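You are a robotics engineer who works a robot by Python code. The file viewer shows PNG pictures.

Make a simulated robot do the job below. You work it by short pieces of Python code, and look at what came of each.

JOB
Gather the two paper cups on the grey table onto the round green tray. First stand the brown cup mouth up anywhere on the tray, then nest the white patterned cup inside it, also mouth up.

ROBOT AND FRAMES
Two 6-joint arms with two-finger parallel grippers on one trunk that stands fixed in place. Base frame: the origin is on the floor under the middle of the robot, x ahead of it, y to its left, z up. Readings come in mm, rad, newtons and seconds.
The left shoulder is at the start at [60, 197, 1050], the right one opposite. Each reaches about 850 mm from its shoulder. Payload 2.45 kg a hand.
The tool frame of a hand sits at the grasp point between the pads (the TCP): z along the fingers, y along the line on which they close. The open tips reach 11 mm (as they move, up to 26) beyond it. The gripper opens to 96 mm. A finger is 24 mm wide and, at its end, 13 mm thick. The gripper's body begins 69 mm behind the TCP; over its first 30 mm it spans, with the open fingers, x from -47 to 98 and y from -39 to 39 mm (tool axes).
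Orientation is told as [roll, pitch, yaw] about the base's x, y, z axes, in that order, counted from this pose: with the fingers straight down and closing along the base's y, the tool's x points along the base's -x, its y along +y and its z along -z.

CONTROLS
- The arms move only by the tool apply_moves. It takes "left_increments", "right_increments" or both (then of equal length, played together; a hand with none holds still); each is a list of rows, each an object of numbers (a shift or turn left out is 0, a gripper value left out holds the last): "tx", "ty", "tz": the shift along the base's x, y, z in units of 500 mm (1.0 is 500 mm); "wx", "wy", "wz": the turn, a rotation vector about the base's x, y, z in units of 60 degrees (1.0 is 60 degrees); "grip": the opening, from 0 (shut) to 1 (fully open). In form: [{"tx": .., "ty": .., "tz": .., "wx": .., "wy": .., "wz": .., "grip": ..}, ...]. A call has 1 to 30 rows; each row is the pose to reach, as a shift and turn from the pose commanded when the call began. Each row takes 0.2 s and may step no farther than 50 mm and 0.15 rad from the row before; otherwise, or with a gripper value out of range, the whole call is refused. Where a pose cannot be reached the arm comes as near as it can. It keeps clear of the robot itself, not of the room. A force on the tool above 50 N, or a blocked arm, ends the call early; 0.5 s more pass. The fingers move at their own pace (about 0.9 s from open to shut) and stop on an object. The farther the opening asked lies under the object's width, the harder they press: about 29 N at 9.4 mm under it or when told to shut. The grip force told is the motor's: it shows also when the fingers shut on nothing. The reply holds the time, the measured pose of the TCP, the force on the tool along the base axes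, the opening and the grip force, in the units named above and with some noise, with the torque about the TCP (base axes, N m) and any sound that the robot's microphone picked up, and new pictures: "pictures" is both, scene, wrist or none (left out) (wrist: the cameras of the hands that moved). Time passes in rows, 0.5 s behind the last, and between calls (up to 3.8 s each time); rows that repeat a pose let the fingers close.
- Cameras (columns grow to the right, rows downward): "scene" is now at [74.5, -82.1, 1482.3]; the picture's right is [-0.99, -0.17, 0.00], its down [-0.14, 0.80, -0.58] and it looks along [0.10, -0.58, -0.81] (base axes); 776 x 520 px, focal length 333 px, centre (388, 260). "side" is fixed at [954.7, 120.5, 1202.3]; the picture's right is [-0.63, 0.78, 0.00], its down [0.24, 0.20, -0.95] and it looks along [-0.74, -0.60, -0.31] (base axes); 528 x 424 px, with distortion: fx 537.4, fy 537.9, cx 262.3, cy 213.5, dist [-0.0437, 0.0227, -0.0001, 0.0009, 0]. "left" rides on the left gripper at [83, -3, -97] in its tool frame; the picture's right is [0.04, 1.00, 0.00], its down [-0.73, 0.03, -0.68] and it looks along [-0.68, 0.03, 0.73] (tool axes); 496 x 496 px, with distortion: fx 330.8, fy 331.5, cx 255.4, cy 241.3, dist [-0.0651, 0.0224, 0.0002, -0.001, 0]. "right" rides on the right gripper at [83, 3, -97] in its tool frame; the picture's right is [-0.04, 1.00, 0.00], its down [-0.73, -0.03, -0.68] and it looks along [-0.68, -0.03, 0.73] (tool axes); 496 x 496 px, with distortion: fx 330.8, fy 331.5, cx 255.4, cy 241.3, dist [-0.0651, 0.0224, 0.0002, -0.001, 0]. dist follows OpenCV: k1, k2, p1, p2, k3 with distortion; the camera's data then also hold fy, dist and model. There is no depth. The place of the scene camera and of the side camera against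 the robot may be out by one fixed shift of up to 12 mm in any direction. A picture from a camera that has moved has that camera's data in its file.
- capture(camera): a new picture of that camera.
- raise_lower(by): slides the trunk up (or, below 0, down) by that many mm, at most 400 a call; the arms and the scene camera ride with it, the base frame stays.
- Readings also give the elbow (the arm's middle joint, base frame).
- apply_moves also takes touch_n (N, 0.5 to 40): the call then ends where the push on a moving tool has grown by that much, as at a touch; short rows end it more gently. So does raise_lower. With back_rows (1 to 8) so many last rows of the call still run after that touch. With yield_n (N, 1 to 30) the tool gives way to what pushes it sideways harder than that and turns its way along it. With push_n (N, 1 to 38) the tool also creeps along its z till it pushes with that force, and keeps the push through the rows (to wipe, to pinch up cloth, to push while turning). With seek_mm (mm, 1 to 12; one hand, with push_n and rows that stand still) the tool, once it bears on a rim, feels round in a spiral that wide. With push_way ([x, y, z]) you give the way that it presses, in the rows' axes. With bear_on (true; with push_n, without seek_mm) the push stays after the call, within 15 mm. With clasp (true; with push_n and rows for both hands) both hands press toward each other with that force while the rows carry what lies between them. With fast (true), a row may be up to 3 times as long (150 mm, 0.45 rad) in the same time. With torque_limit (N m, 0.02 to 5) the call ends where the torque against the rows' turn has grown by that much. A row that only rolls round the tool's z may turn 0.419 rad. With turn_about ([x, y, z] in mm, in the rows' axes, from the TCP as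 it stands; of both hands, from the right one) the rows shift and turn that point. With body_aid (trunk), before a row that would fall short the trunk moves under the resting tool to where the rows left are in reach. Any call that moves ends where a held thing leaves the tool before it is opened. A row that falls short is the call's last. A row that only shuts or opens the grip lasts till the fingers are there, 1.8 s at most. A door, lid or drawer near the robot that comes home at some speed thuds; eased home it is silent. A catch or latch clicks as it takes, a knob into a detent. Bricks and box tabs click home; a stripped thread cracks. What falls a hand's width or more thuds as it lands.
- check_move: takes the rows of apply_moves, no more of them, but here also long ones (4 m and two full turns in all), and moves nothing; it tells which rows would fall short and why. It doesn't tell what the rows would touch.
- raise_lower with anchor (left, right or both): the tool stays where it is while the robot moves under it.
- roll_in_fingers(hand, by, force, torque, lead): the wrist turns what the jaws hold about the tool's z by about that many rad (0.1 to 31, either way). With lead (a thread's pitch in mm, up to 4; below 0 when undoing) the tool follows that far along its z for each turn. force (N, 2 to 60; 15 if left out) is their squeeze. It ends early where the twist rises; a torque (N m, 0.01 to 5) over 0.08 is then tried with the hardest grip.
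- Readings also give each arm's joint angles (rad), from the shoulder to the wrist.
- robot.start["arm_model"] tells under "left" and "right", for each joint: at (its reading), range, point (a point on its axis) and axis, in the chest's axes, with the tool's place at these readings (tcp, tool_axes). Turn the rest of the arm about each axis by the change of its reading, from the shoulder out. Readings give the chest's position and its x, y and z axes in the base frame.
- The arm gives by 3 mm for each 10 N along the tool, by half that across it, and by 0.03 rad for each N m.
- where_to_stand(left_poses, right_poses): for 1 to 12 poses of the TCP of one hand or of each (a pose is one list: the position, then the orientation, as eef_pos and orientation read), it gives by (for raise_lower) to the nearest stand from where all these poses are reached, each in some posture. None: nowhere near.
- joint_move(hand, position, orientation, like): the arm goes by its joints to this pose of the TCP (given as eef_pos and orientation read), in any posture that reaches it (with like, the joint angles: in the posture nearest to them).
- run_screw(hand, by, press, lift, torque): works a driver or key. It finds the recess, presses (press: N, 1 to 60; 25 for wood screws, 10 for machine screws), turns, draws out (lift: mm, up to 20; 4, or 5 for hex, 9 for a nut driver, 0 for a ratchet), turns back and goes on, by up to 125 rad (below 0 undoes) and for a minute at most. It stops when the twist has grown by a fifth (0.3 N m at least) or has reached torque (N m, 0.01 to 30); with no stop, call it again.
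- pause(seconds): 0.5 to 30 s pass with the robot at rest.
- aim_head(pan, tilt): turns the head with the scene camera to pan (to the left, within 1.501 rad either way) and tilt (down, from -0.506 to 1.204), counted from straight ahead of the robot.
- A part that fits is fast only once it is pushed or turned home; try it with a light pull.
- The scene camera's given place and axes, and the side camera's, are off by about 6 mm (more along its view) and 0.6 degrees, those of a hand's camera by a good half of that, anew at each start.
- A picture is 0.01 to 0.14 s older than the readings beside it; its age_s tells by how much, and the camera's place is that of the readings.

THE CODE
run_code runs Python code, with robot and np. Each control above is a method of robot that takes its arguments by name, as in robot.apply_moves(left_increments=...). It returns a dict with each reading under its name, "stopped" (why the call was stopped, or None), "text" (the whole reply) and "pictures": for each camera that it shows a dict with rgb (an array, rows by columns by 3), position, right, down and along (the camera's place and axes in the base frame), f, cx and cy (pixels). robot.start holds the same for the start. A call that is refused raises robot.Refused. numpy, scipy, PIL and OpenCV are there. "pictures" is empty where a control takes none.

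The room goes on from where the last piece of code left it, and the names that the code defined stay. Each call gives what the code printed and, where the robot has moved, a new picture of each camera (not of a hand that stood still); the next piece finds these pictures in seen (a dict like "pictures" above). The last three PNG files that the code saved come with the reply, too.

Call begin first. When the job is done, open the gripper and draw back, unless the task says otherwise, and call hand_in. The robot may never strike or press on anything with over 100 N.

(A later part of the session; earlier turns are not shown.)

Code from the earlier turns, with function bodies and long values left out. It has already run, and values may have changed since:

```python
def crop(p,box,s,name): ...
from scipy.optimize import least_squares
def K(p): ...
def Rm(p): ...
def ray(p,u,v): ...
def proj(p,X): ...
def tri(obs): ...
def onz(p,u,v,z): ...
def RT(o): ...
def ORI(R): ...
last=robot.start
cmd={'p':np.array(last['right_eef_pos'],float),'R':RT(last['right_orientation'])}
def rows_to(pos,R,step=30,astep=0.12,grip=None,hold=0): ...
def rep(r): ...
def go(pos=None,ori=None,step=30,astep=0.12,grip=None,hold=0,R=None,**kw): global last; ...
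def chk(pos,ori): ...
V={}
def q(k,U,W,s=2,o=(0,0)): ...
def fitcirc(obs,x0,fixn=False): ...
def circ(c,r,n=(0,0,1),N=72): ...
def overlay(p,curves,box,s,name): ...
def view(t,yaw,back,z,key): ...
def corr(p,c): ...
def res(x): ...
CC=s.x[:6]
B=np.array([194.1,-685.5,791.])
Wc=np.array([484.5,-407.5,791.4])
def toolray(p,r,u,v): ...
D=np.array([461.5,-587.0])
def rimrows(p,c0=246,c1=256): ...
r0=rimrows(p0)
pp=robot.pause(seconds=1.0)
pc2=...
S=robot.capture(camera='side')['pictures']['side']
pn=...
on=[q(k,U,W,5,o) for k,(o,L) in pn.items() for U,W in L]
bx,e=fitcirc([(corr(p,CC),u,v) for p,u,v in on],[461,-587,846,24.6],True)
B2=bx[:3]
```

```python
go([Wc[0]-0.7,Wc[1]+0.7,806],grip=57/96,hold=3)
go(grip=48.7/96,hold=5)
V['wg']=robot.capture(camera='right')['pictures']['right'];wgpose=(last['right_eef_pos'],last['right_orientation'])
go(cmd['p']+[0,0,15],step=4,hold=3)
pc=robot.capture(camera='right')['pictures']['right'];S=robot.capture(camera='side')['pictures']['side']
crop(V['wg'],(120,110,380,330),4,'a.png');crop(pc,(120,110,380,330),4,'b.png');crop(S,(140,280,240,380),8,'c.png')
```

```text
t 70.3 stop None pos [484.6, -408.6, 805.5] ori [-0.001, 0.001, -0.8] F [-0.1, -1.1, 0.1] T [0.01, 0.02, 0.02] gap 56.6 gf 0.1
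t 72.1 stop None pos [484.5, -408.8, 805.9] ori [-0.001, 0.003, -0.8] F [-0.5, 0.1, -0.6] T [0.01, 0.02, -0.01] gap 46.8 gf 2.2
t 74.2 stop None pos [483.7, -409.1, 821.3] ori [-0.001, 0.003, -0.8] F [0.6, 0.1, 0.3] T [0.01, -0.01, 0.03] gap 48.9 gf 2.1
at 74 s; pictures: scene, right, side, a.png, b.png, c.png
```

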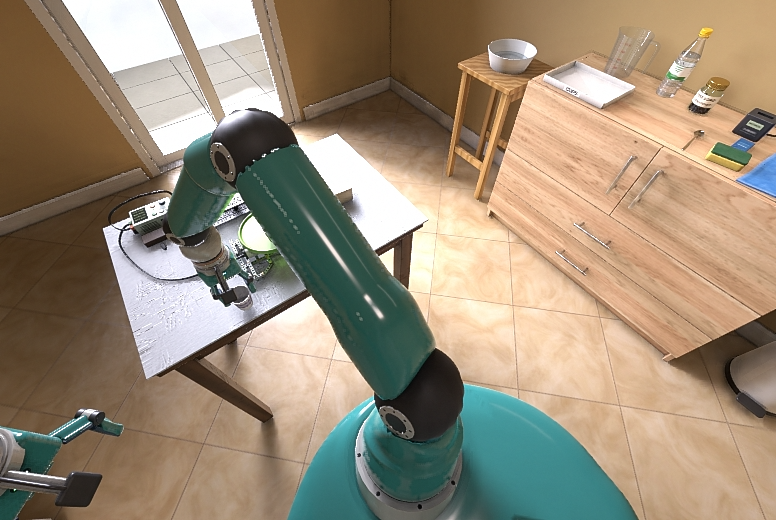

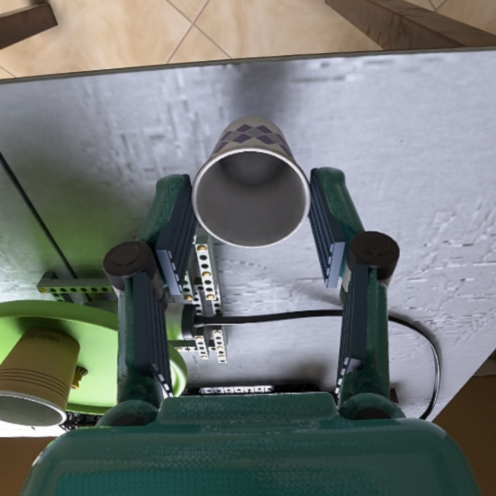

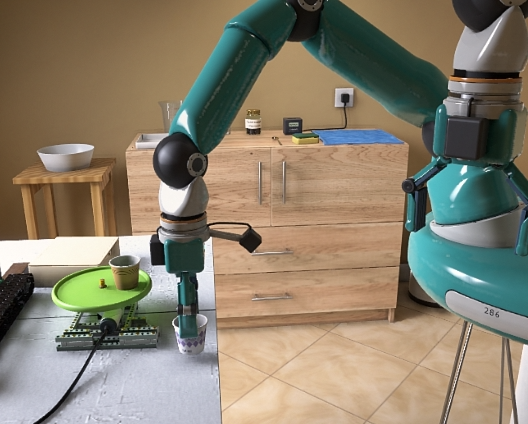

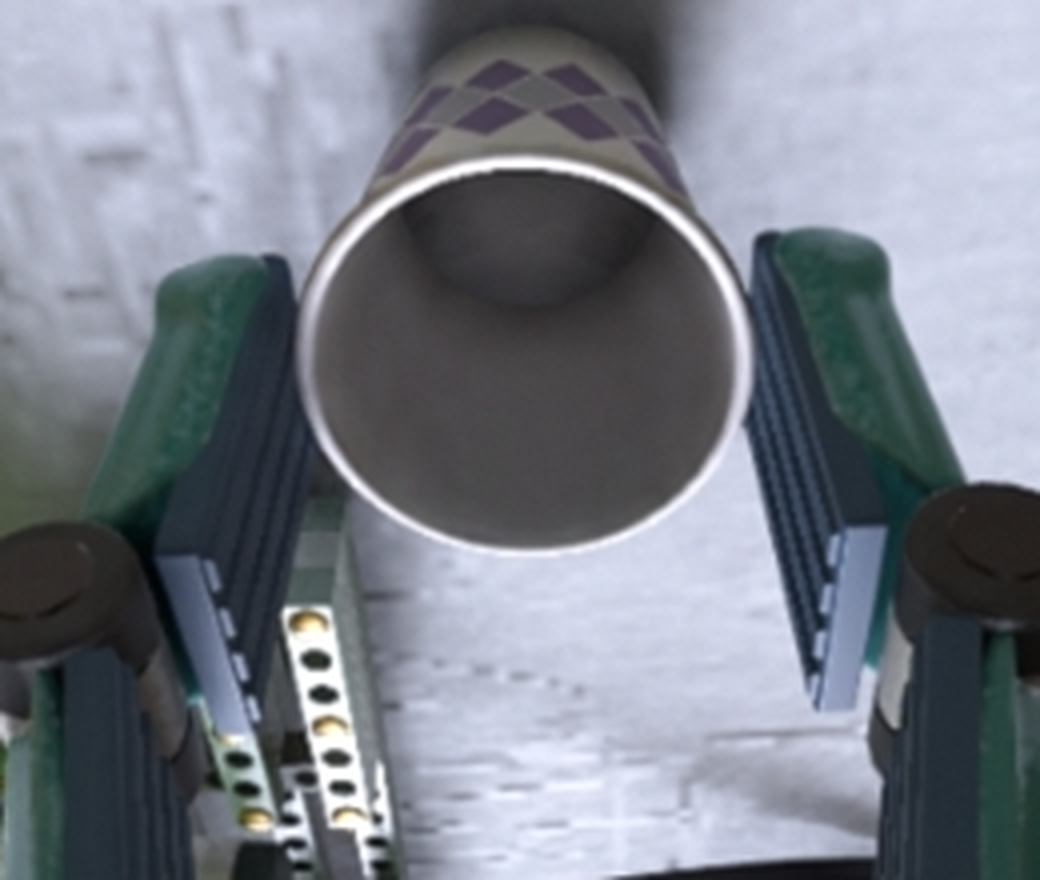

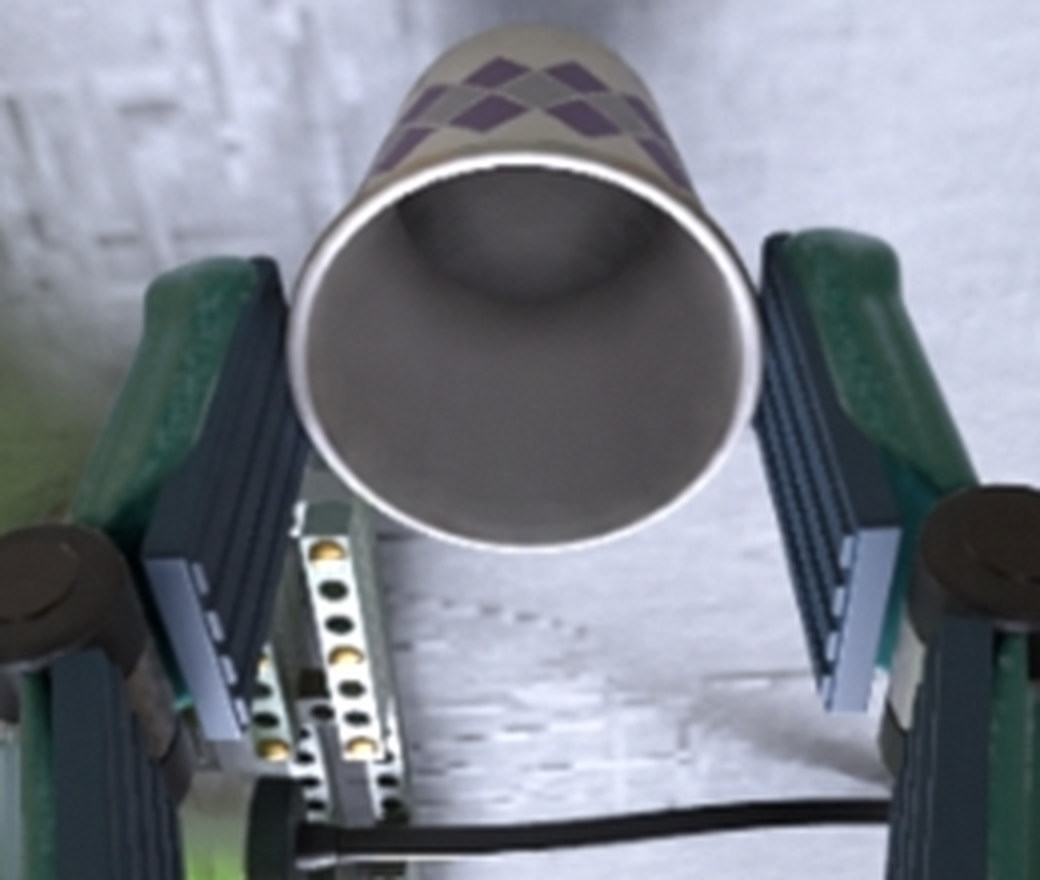

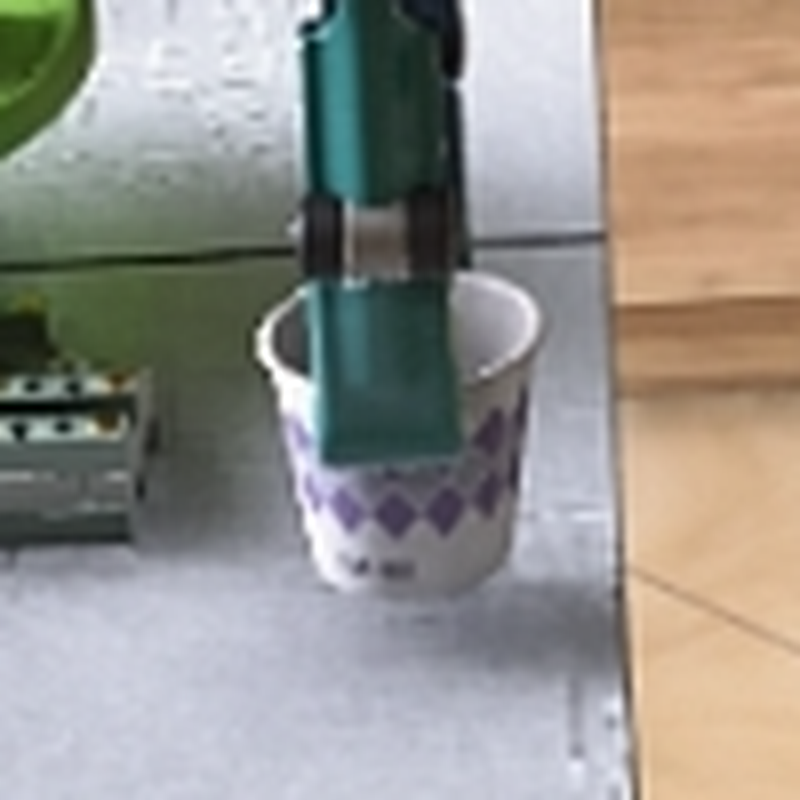

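```python
go([Wc[0],Wc[1]-2,935],step=12)
N=np.array([B2[0]+0.5,B2[1]-0.8])
go([N[0],N[1],935],step=12,hold=1)
go([N[0],N[1],912],step=5,hold=3)
pc=robot.capture(camera='right')['pictures']['right'];S=robot.capture(camera='side')['pictures']['side']
tp=np.array(last['right_eef_pos'])
overlay(corr(pc,CC),[circ(B2,24.7),circ(tp+[-.5,.8,-62],17.5)],(130,60,370,280),4,'a.png');crop(S,(70,190,180,310),8,'c.png')
```

```text
t 75.3 stop stopped in row 3 (right hand): the held thing left the tool; the commanded pose is now the measured one pos [482.9, -406.4, 839.6] ori [0.004, -0.003, -0.8] F [-0.5, 0.4, -0.7] T [0.01, 0.0, 0.03] gap 49.3 gf 0.0
t 79.2 stop None pos [461.4, -588.4, 934.7] ori [0.004, -0.001, -0.8] F [-0.4, -0.1, 0.1] T [0.02, 0.01, -0.02] gap 49.3 gf 0.1
t 80.8 stop None pos [461.4, -589.1, 910.6] ori [0.004, -0.003, -0.8] F [0.8, -0.3, 0.3] T [0.0, 0.03, 0.03] gap 49.3 gf 0.0
at 81 s; pictures: scene, right, side, a.png, c.png
```

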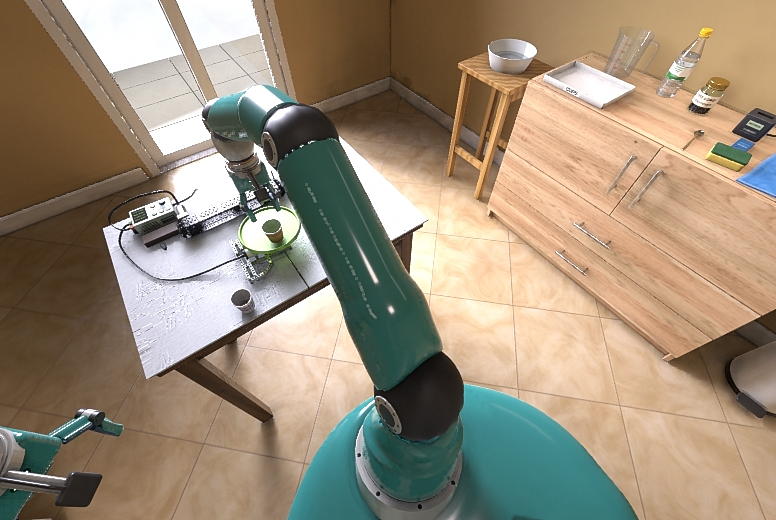

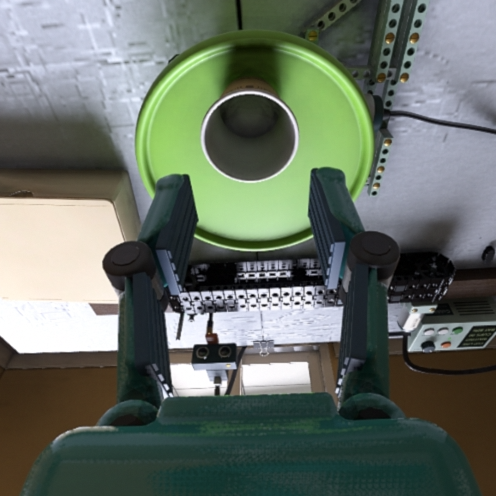

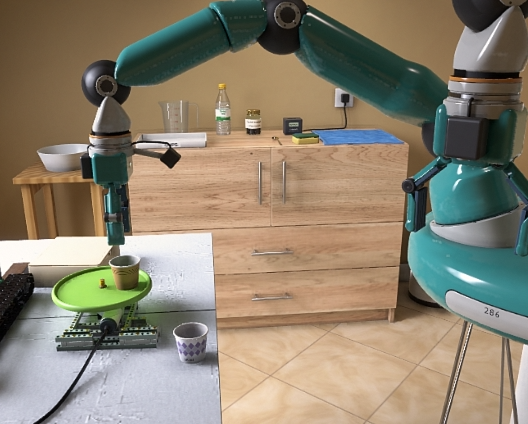

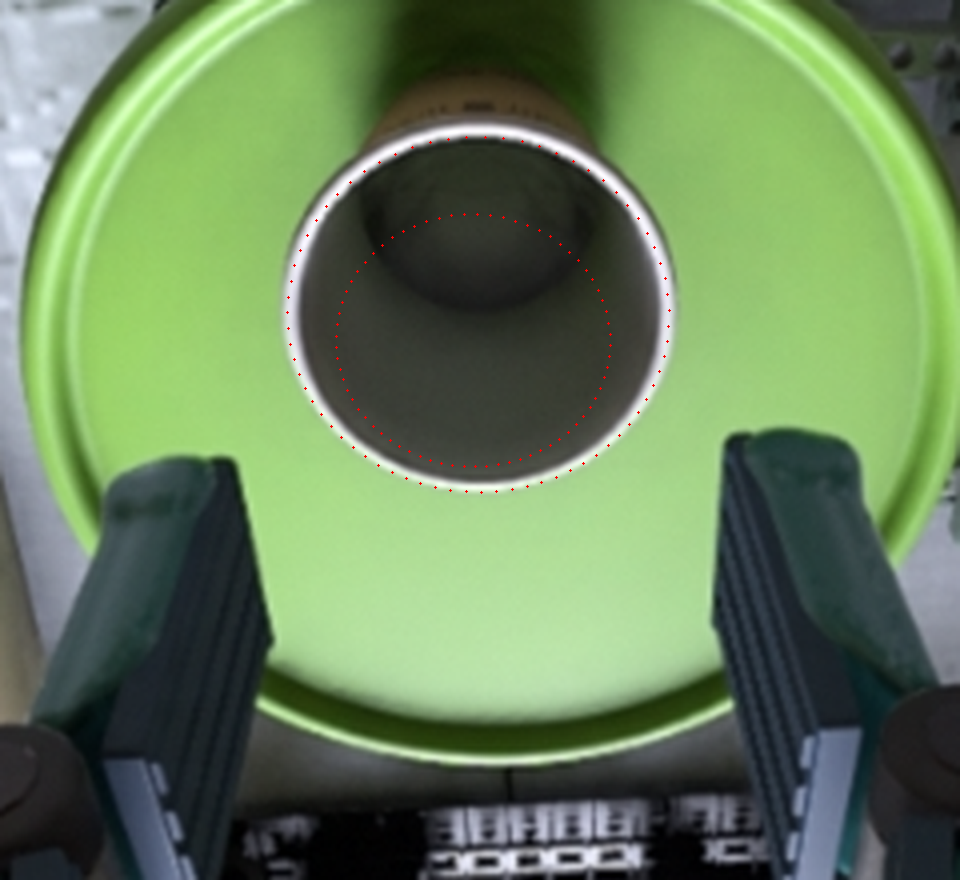

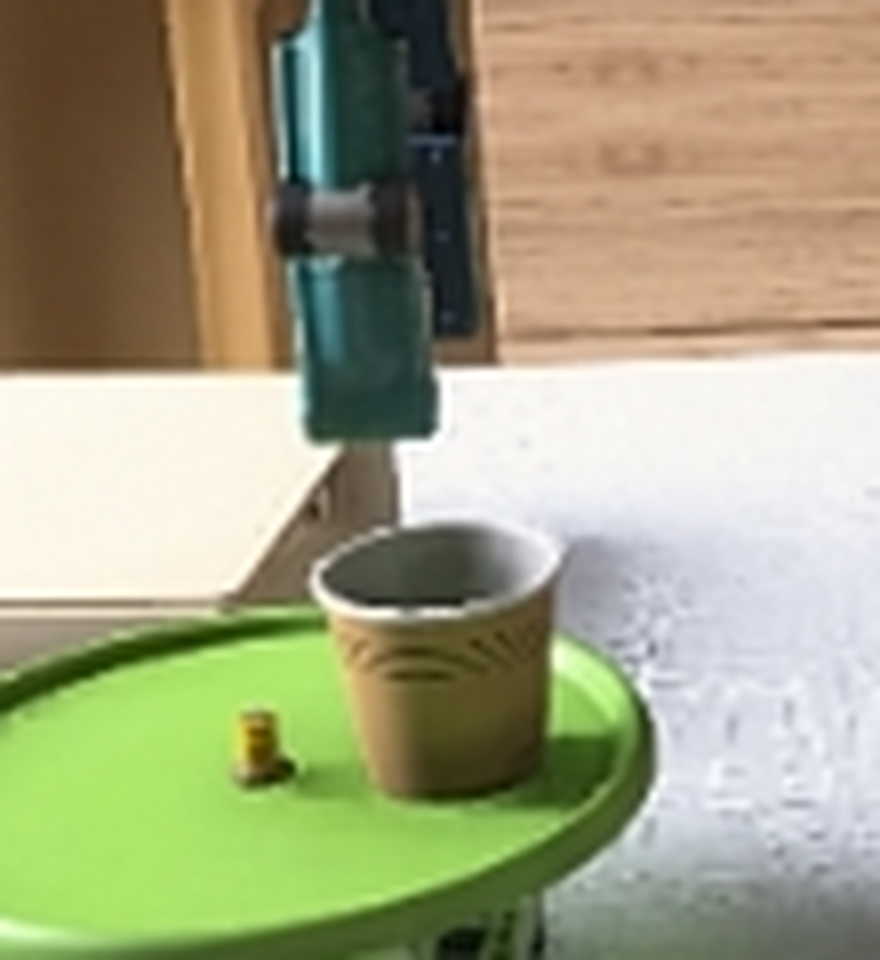

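```python
def go2(*a,**k):
    r=go(*a,**k)
    if r['stopped']: raise RuntimeError(r['stopped'])
    return r
go2([N[0],N[1],935],step=12)
go2([Wc[0],Wc[1],935],step=25,grip=72/96)
go2([Wc[0],Wc[1],860],step=15,hold=3)
V['x1']=robot.capture(camera='right')['pictures']['right']
view(Wc,0.3,15,860,'x2')
overlay(corr(V['x1'],CC),[circ(Wc,24.5)],(155,50,355,250),5,'a.png')
overlay(corr(V['x2'],CC),[circ(Wc,24.5)],(155,70,355,270),5,'b.png')
```

```text
t 81.7 stop None pos [462.1, -588.9, 934.9] ori [0.004, -0.003, -0.8] F [0.2, -0.6, -0.6] T [-0.01, 0.01, -0.02] gap 49.3 gf 0.1
t 83.7 stop None pos [483.3, -408.2, 933.6] ori [0.003, -0.003, -0.798] F [0.5, 0.8, 1.0] T [0.02, -0.01, 0.0] gap 72.0 gf 0.1
t 85.4 stop None pos [484.1, -409.3, 857.1] ori [0.004, -0.001, -0.8] F [1.1, -0.9, 0.1] T [0.0, 0.0, -0.02] gap 72.0 gf 0.0
t 88.1 stop None pos [470.0, -412.6, 859.2] ori [0.003, 0.0, 0.299] F [-0.2, -0.6, -0.4] T [-0.04, -0.01, 0.03] gap 72.0 gf 0.1
at 88 s; pictures: scene, right, side, a.png, b.png
```

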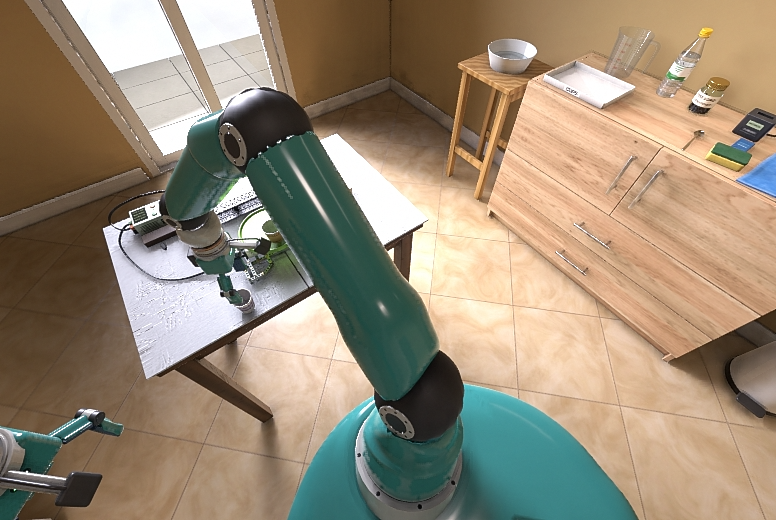

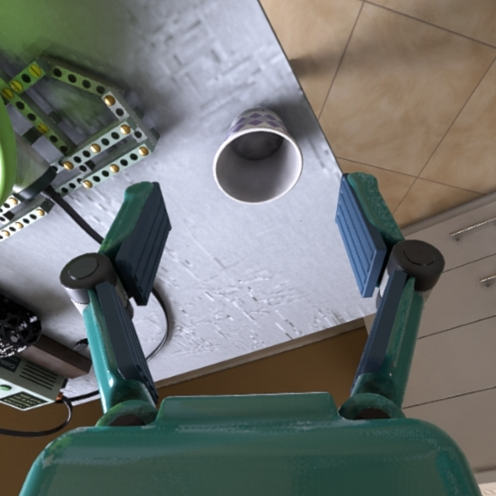

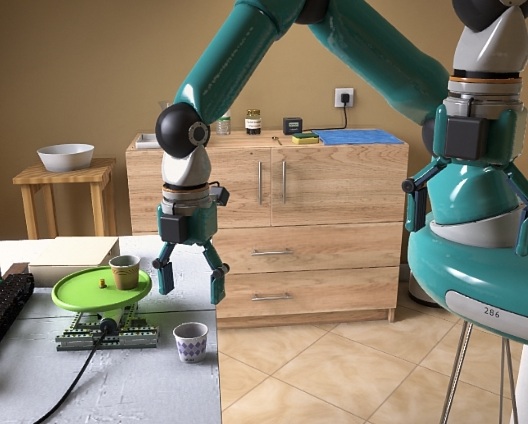

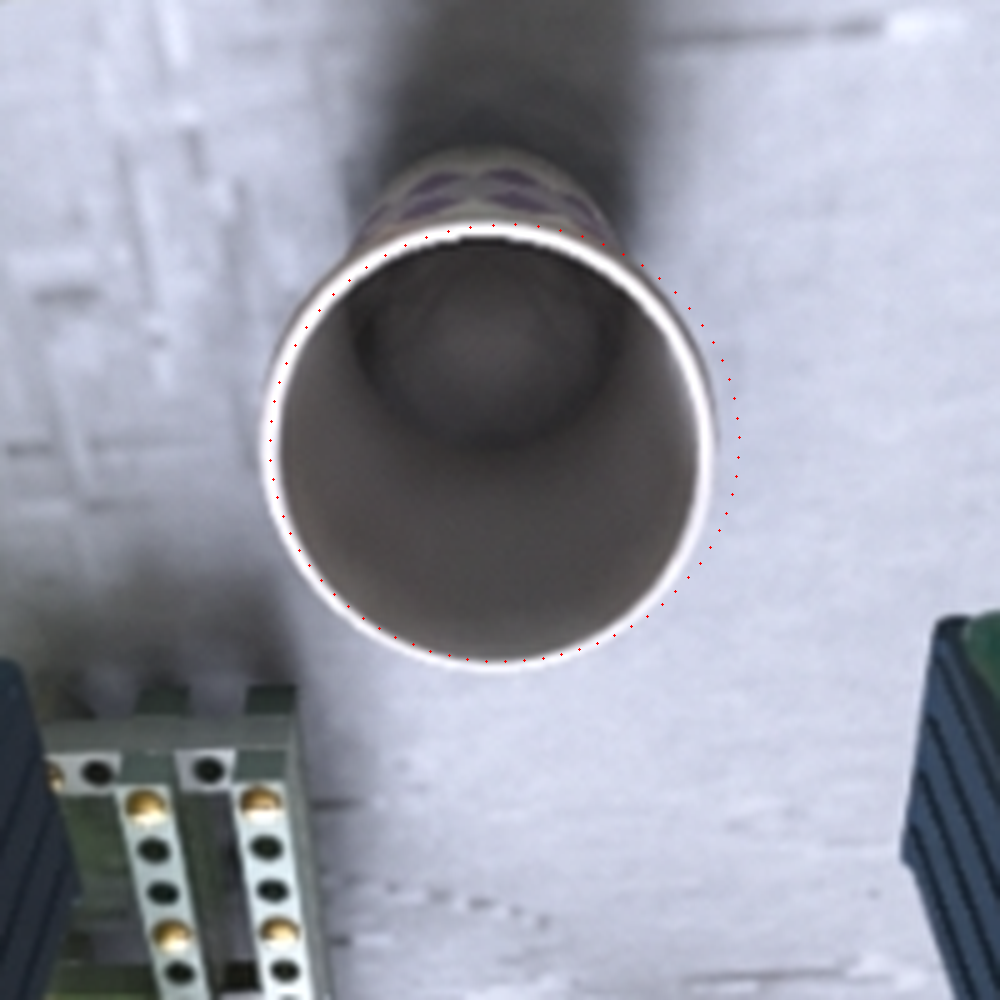

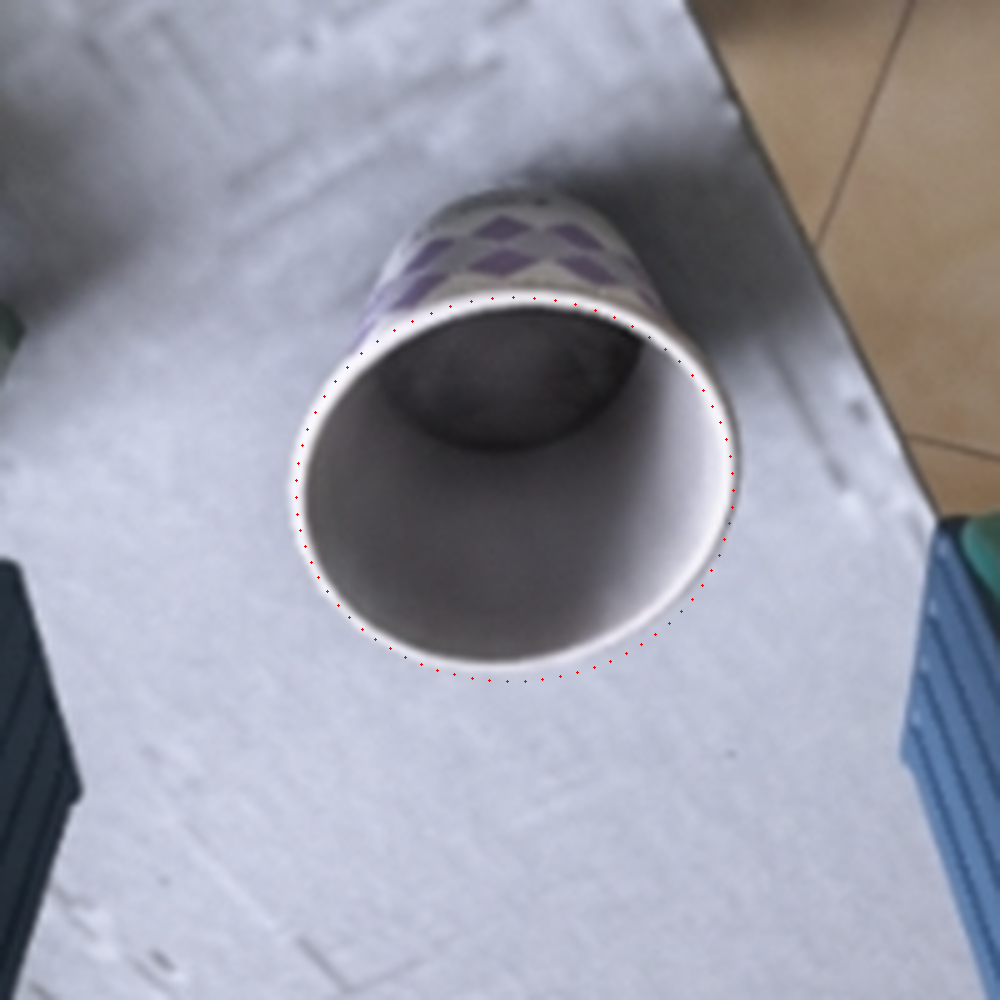

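```python
from scipy.ndimage import map_coordinates
def rimpts(p,c,r0=24.5,N=48,span=5):
    p=corr(p,CC);g=p['rgb'].astype(float).min(2);out=[]
    for t in np.linspace(0,2*np.pi,N,endpoint=False):
        rs=np.arange(r0-span,r0+span,0.1);X=np.array(c)+np.outer(rs,[np.cos(t),np.sin(t),0]);uv=proj(p,X)
        v=map_coordinates(g,[uv[:,1],uv[:,0]],order=3,mode='nearest');i=np.argmax(v);out.append(X[i])
    return np.array(out)
def ell(X):
    def f(x):
        d=X[:,:2]-x[:2];t=np.arctan2(d[:,1],d[:,0]);return np.hypot(*d.T)-(x[2]+x[3]*np.cos(2*t)+x[4]*np.sin(2*t))
    s=least_squares(f,[*X[:,:2].mean(0),24.5,0,0],loss='soft_l1',f_scale=0.2);x=s.x;a=np.hypot(x[3],x[4])
    return dict(c=x[:2].round(1),dmax=round(2*(x[2]+a),1),dmin=round(2*(x[2]-a),1),longaxis=round(np.arctan2(x[4],x[3])/2,2),mad=round(np.median(abs(s.fun)),2))
for k in ('w4','w5','wg','x1','x2'): print(k,ell(rimpts(V[k],Wc)))
for k in ('g96','bg'): print(k,ell(rimpts(V[k],B)))
for k in ('n0','n1','n2'): print(k,ell(rimpts(V[k],B2)))
go2([Wc[0],Wc[1],860],[0,0,-0.8],hold=2)
robot.pause(seconds=15)
V['x3']=robot.capture(camera='right')['pictures']['right'];print('x3',ell(rimpts(V['x3'],Wc)))
overlay(corr(V['x3'],CC),[circ(Wc,24.5)],(155,50,355,250),5,'a.png')
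```

```text
w4 {'c': array([ 485.1, -408. ]), 'dmax': np.float64(49.4), 'dmin': np.float64(49.2), 'longaxis': np.float64(-0.74), 'mad': np.float64(0.09)}
w5 {'c': array([ 483.9, -408.2]), 'dmax': np.float64(49.1), 'dmin': np.float64(48.8), 'longaxis': np.float64(-0.67), 'mad': np.float64(0.07)}
wg {'c': array([ 483.9, -408.1]), 'dmax': np.float64(48.9), 'dmin': np.float64(44.4), 'longaxis': np.float64(-0.76), 'mad': np.float64(0.07)}
x1 {'c': array([ 483.8, -409.1]), 'dmax': np.float64(49.4), 'dmin': np.float64(45.8), 'longaxis': np.float64(-0.72), 'mad': np.float64(0.07)}
x2 {'c': array([ 483.7, -408.4]), 'dmax': np.float64(49.2), 'dmin': np.float64(45.7), 'longaxis': np.float64(-0.64), 'mad': np.float64(0.09)}
g96 {'c': array([ 195.3, -686. ]), 'dmax': np.float64(49.8), 'dmin': np.float64(49.7), 'longaxis': np.float64(-1.17), 'mad': np.float64(0.08)}
bg {'c': array([ 196.3, -685.5]), 'dmax': np.float64(49.6), 'dmin': np.float64(47.2), 'longaxis': np.float64(-0.94), 'mad': np.float64(0.07)}
n0 {'c': array([ 462.1, -587.2]), 'dmax': np.float64(50.3), 'dmin': np.float64(49.3), 'longaxis': np.float64(-0.85), 'mad': np.float64(0.09)}
n1 {'c': array([ 460.6, -588.1]), 'dmax': np.float64(49.6), 'dmin': np.float64(49.1), 'longaxis': np.float64(-0.75), 'mad': np.float64(0.08)}
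n2 {'c': array([ 461.3, -587.6]), 'dmax': np.float64(49.3), 'dmin': np.float64(48.9), 'longaxis': np.float64(-1.01), 'mad': np.float64(0.08)}
t 90.6 stop None pos [484.5, -409.4, 859.2] ori [-0.003, 0.0, -0.802] F [0.9, -0.5, 0.2] T [-0.02, 0.02, -0.03] gap 72.0 gf 0.0
x3 {'c': array([ 483.4, -409.2]), 'dmax': np.float64(49.4), 'dmin': np.float64(45.8), 'longaxis': np.float64(-0.72), 'mad': np.float64(0.09)}
at 106 s; pictures: scene, right, side, a.png
```

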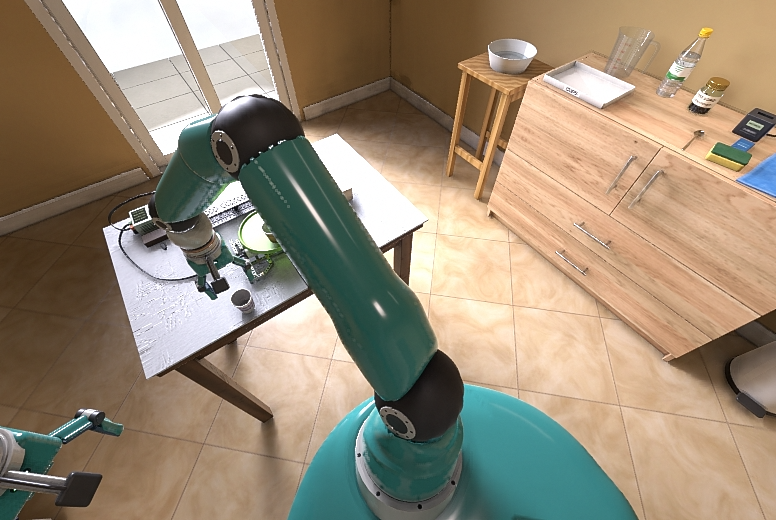

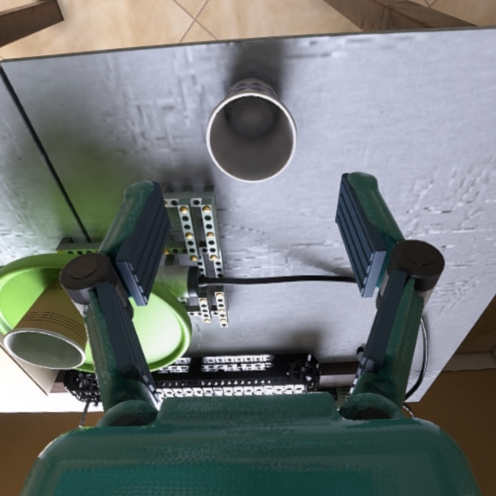

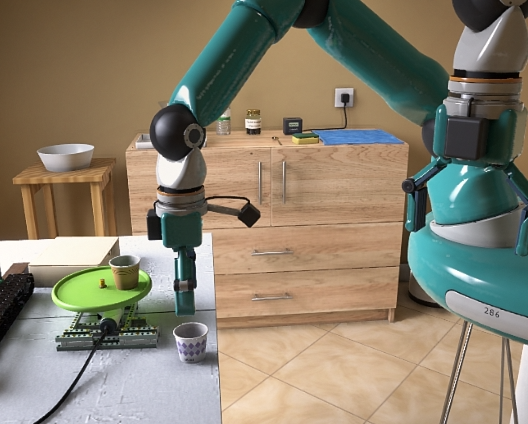

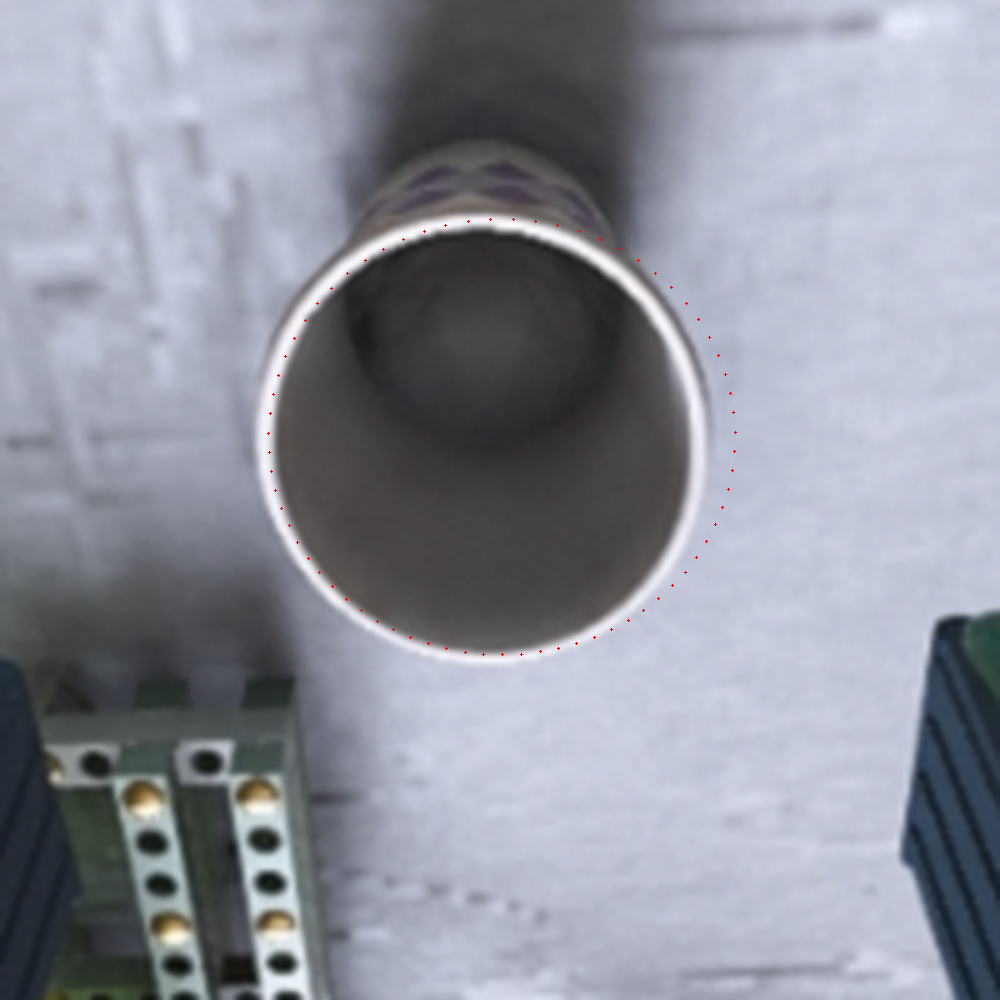

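```python
def gp(mm,rows=1,n=4):
    r=robot.apply_moves(right_increments=[{'grip':mm/96}]*rows);o=[(r['clock'],r['right_finger_gap'],r['right_finger_force'],r['stopped'])]
    for i in range(n):
        r=robot.pause(seconds=0.5);o.append((r['clock'],r['right_finger_gap'],r['right_finger_force']))
    print(mm,o);return r
for a in (57,48.7,57,50.3,54,50.3,49.5,72):
    gp(a,n=3)
```

```text
57 [(106.4, 57.4, 0.1, None), (106.9, 57.4, 0.1), (107.4, 57.4, 0.1), (107.9, 57.4, 0.0)]
48.7 [(108.5, 49.5, 0.0, None), (109.0, 49.5, 0.1), (109.6, 49.5, 0.0), (110.1, 49.5, 0.2)]
57 [(110.6, 57.2, 0.0, None), (111.1, 57.2, 0.0), (111.6, 57.2, 0.1), (112.2, 57.2, 0.1)]
50.3 [(113.0, 50.0, 0.1, None), (113.5, 50.0, 0.0), (114.0, 50.0, 0.2), (114.5, 50.0, 0.0)]
54 [(115.2, 54.0, 0.0, None), (115.7, 54.0, 0.1), (116.2, 54.0, 0.0), (116.8, 54.0, 0.1)]
50.3 [(117.6, 49.9, 0.0, None), (118.1, 49.9, 0.1), (118.6, 49.9, 0.2), (119.1, 49.9, 0.0)]
49.5 [(119.5, 49.9, 0.1, None), (120.0, 49.9, 0.1), (120.6, 49.9, 0.1), (121.1, 49.9, 0.0)]
72 [(121.8, 71.9, 0.1, None), (122.3, 71.9, 0.0), (122.8, 71.9, 0.0), (123.3, 71.9, 0.1)]
at 123 s; pictures: scene, side
```

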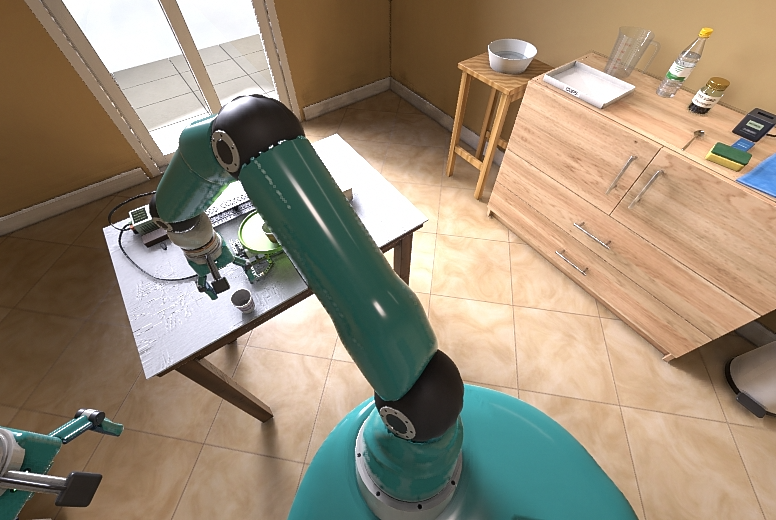

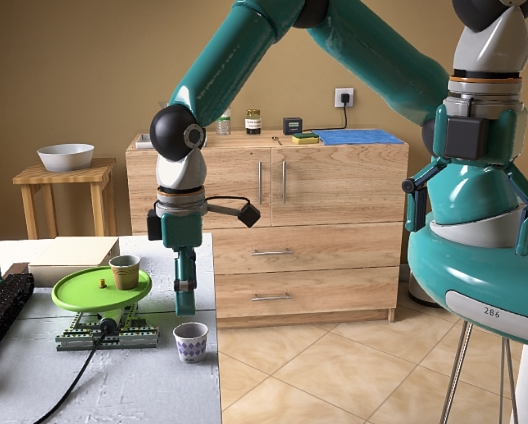

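```python
W2=np.array([483.7,-408.7,791.4]);YW=0.85
print(robot.where_to_stand(right_poses=[[W2[0],W2[1],804,0,0,YW],[N[0],N[1],935,0,0,YW],[N[0],N[1],866,0,0,YW]])['text'])
go2([W2[0],W2[1],860],[0,0,YW],hold=2)
go2([W2[0],W2[1],804],step=8,hold=3)
V['y1']=robot.capture(camera='right')['pictures']['right'];e=ell(rimpts(V['y1'],W2));print(e)
d=np.r_[e['c'],W2[2]]-np.array(last['right_eef_pos']);print('cup in tool',RT(last['right_orientation']).T@d)
S=robot.capture(camera='side')['pictures']['side']
overlay(corr(V['y1'],CC),[circ(W2,24.5)],(120,110,380,330),4,'a.png');crop(S,(140,280,240,380),8,'c.png')
```

```text
by: 0.0
t 126.6 stop None pos [485.0, -409.8, 858.5] ori [0.003, 0.001, 0.852] F [0.3, -0.4, -0.1] T [0.0, 0.0, 0.0] gap 71.9 gf 0.0
t 128.7 stop None pos [484.7, -410.7, 803.4] ori [0.004, 0.002, 0.851] F [-0.6, 0.1, -0.3] T [0.03, 0.02, 0.03] gap 71.9 gf 0.0
{'c': array([ 484.2, -407.5]), 'dmax': np.float64(50.3), 'dmin': np.float64(47.7), 'longaxis': np.float64(-0.98), 'mad': np.float64(0.41)}
cup in tool [-2.101  2.438 12.006]
at 129 s; pictures: scene, right, side, a.png, c.png
```

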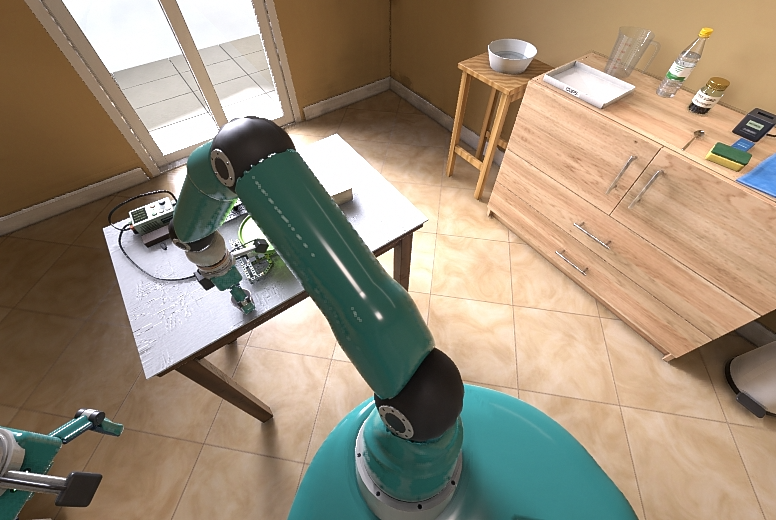

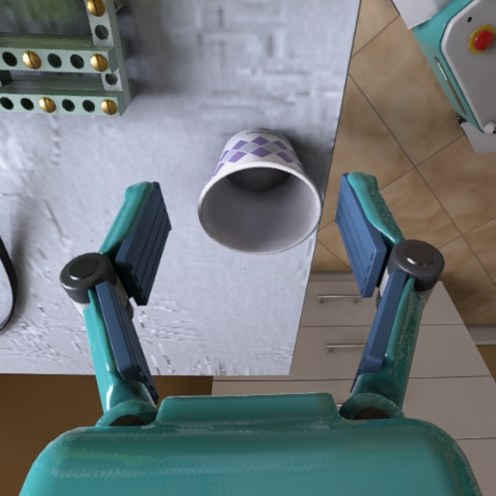

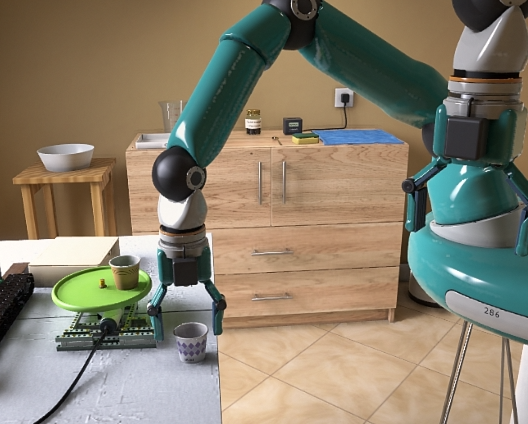

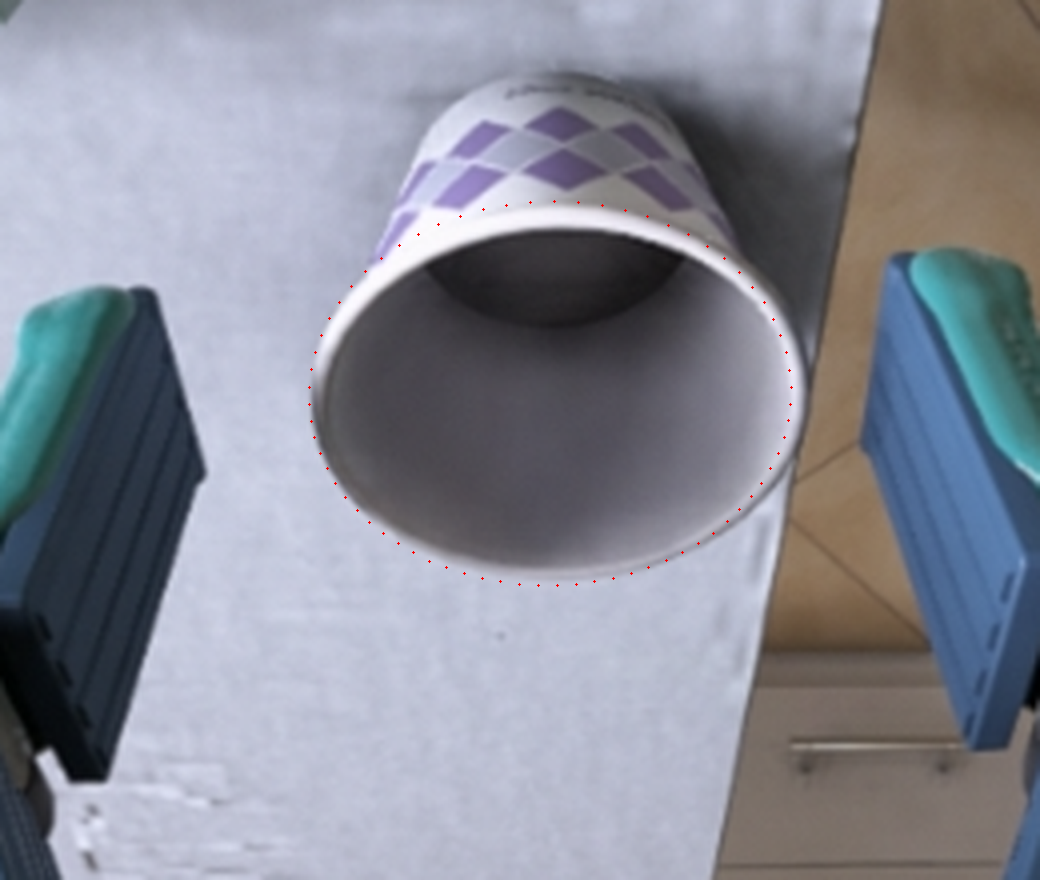

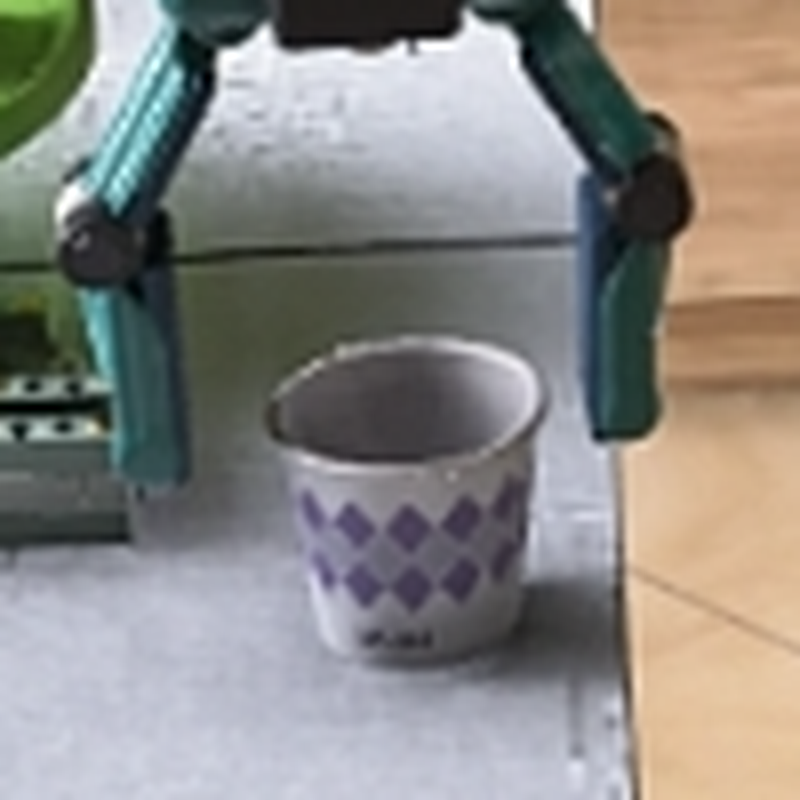

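```python
go2(cmd['p']+[-1.3,2.8,0],grip=56/96,hold=3)
V['y2']=robot.capture(camera='right')['pictures']['right']
r=robot.apply_moves(right_increments=[{'grip':50.4/96}]);print(r['clock'],r['right_finger_gap'],r['right_finger_force'],r['stopped'])
for i in range(7):
    r=robot.pause(seconds=0.5);print(r['clock'],r['right_finger_gap'],r['right_finger_force'],r['stopped'],r['right_eef_pos'])
    if r['right_finger_gap']<48.8:
        r=robot.apply_moves(right_increments=[{'grip':57/96}]);print('opened');break
V['y3']=robot.capture(camera='right')['pictures']['right']
crop(V['y2'],(120,110,380,330),4,'a.png');crop(V['y3'],(120,110,380,330),4,'b.png')
```

```text
t 129.6 stop None pos [483.3, -408.6, 802.9] ori [0.004, 0.002, 0.851] F [0.4, -0.4, -0.1] T [-0.01, 0.02, 0.02] gap 56.1 gf 0.1
130.2 50.3 0.5 None
130.7 50.3 0.4 None [483.1, -408.9, 802.6]
131.2 50.3 0.8 None [483.1, -408.9, 802.6]
131.7 50.3 0.1 None [483.1, -408.9, 802.6]
132.2 50.3 0.5 None [483.1, -408.9, 802.6]
132.8 50.3 0.3 None [483.1, -408.9, 802.6]
133.3 50.3 0.5 None [483.1, -408.9, 802.6]
133.8 50.3 0.2 None [483.1, -408.9, 802.6]
at 134 s; pictures: scene, right, side, a.png, b.png
```

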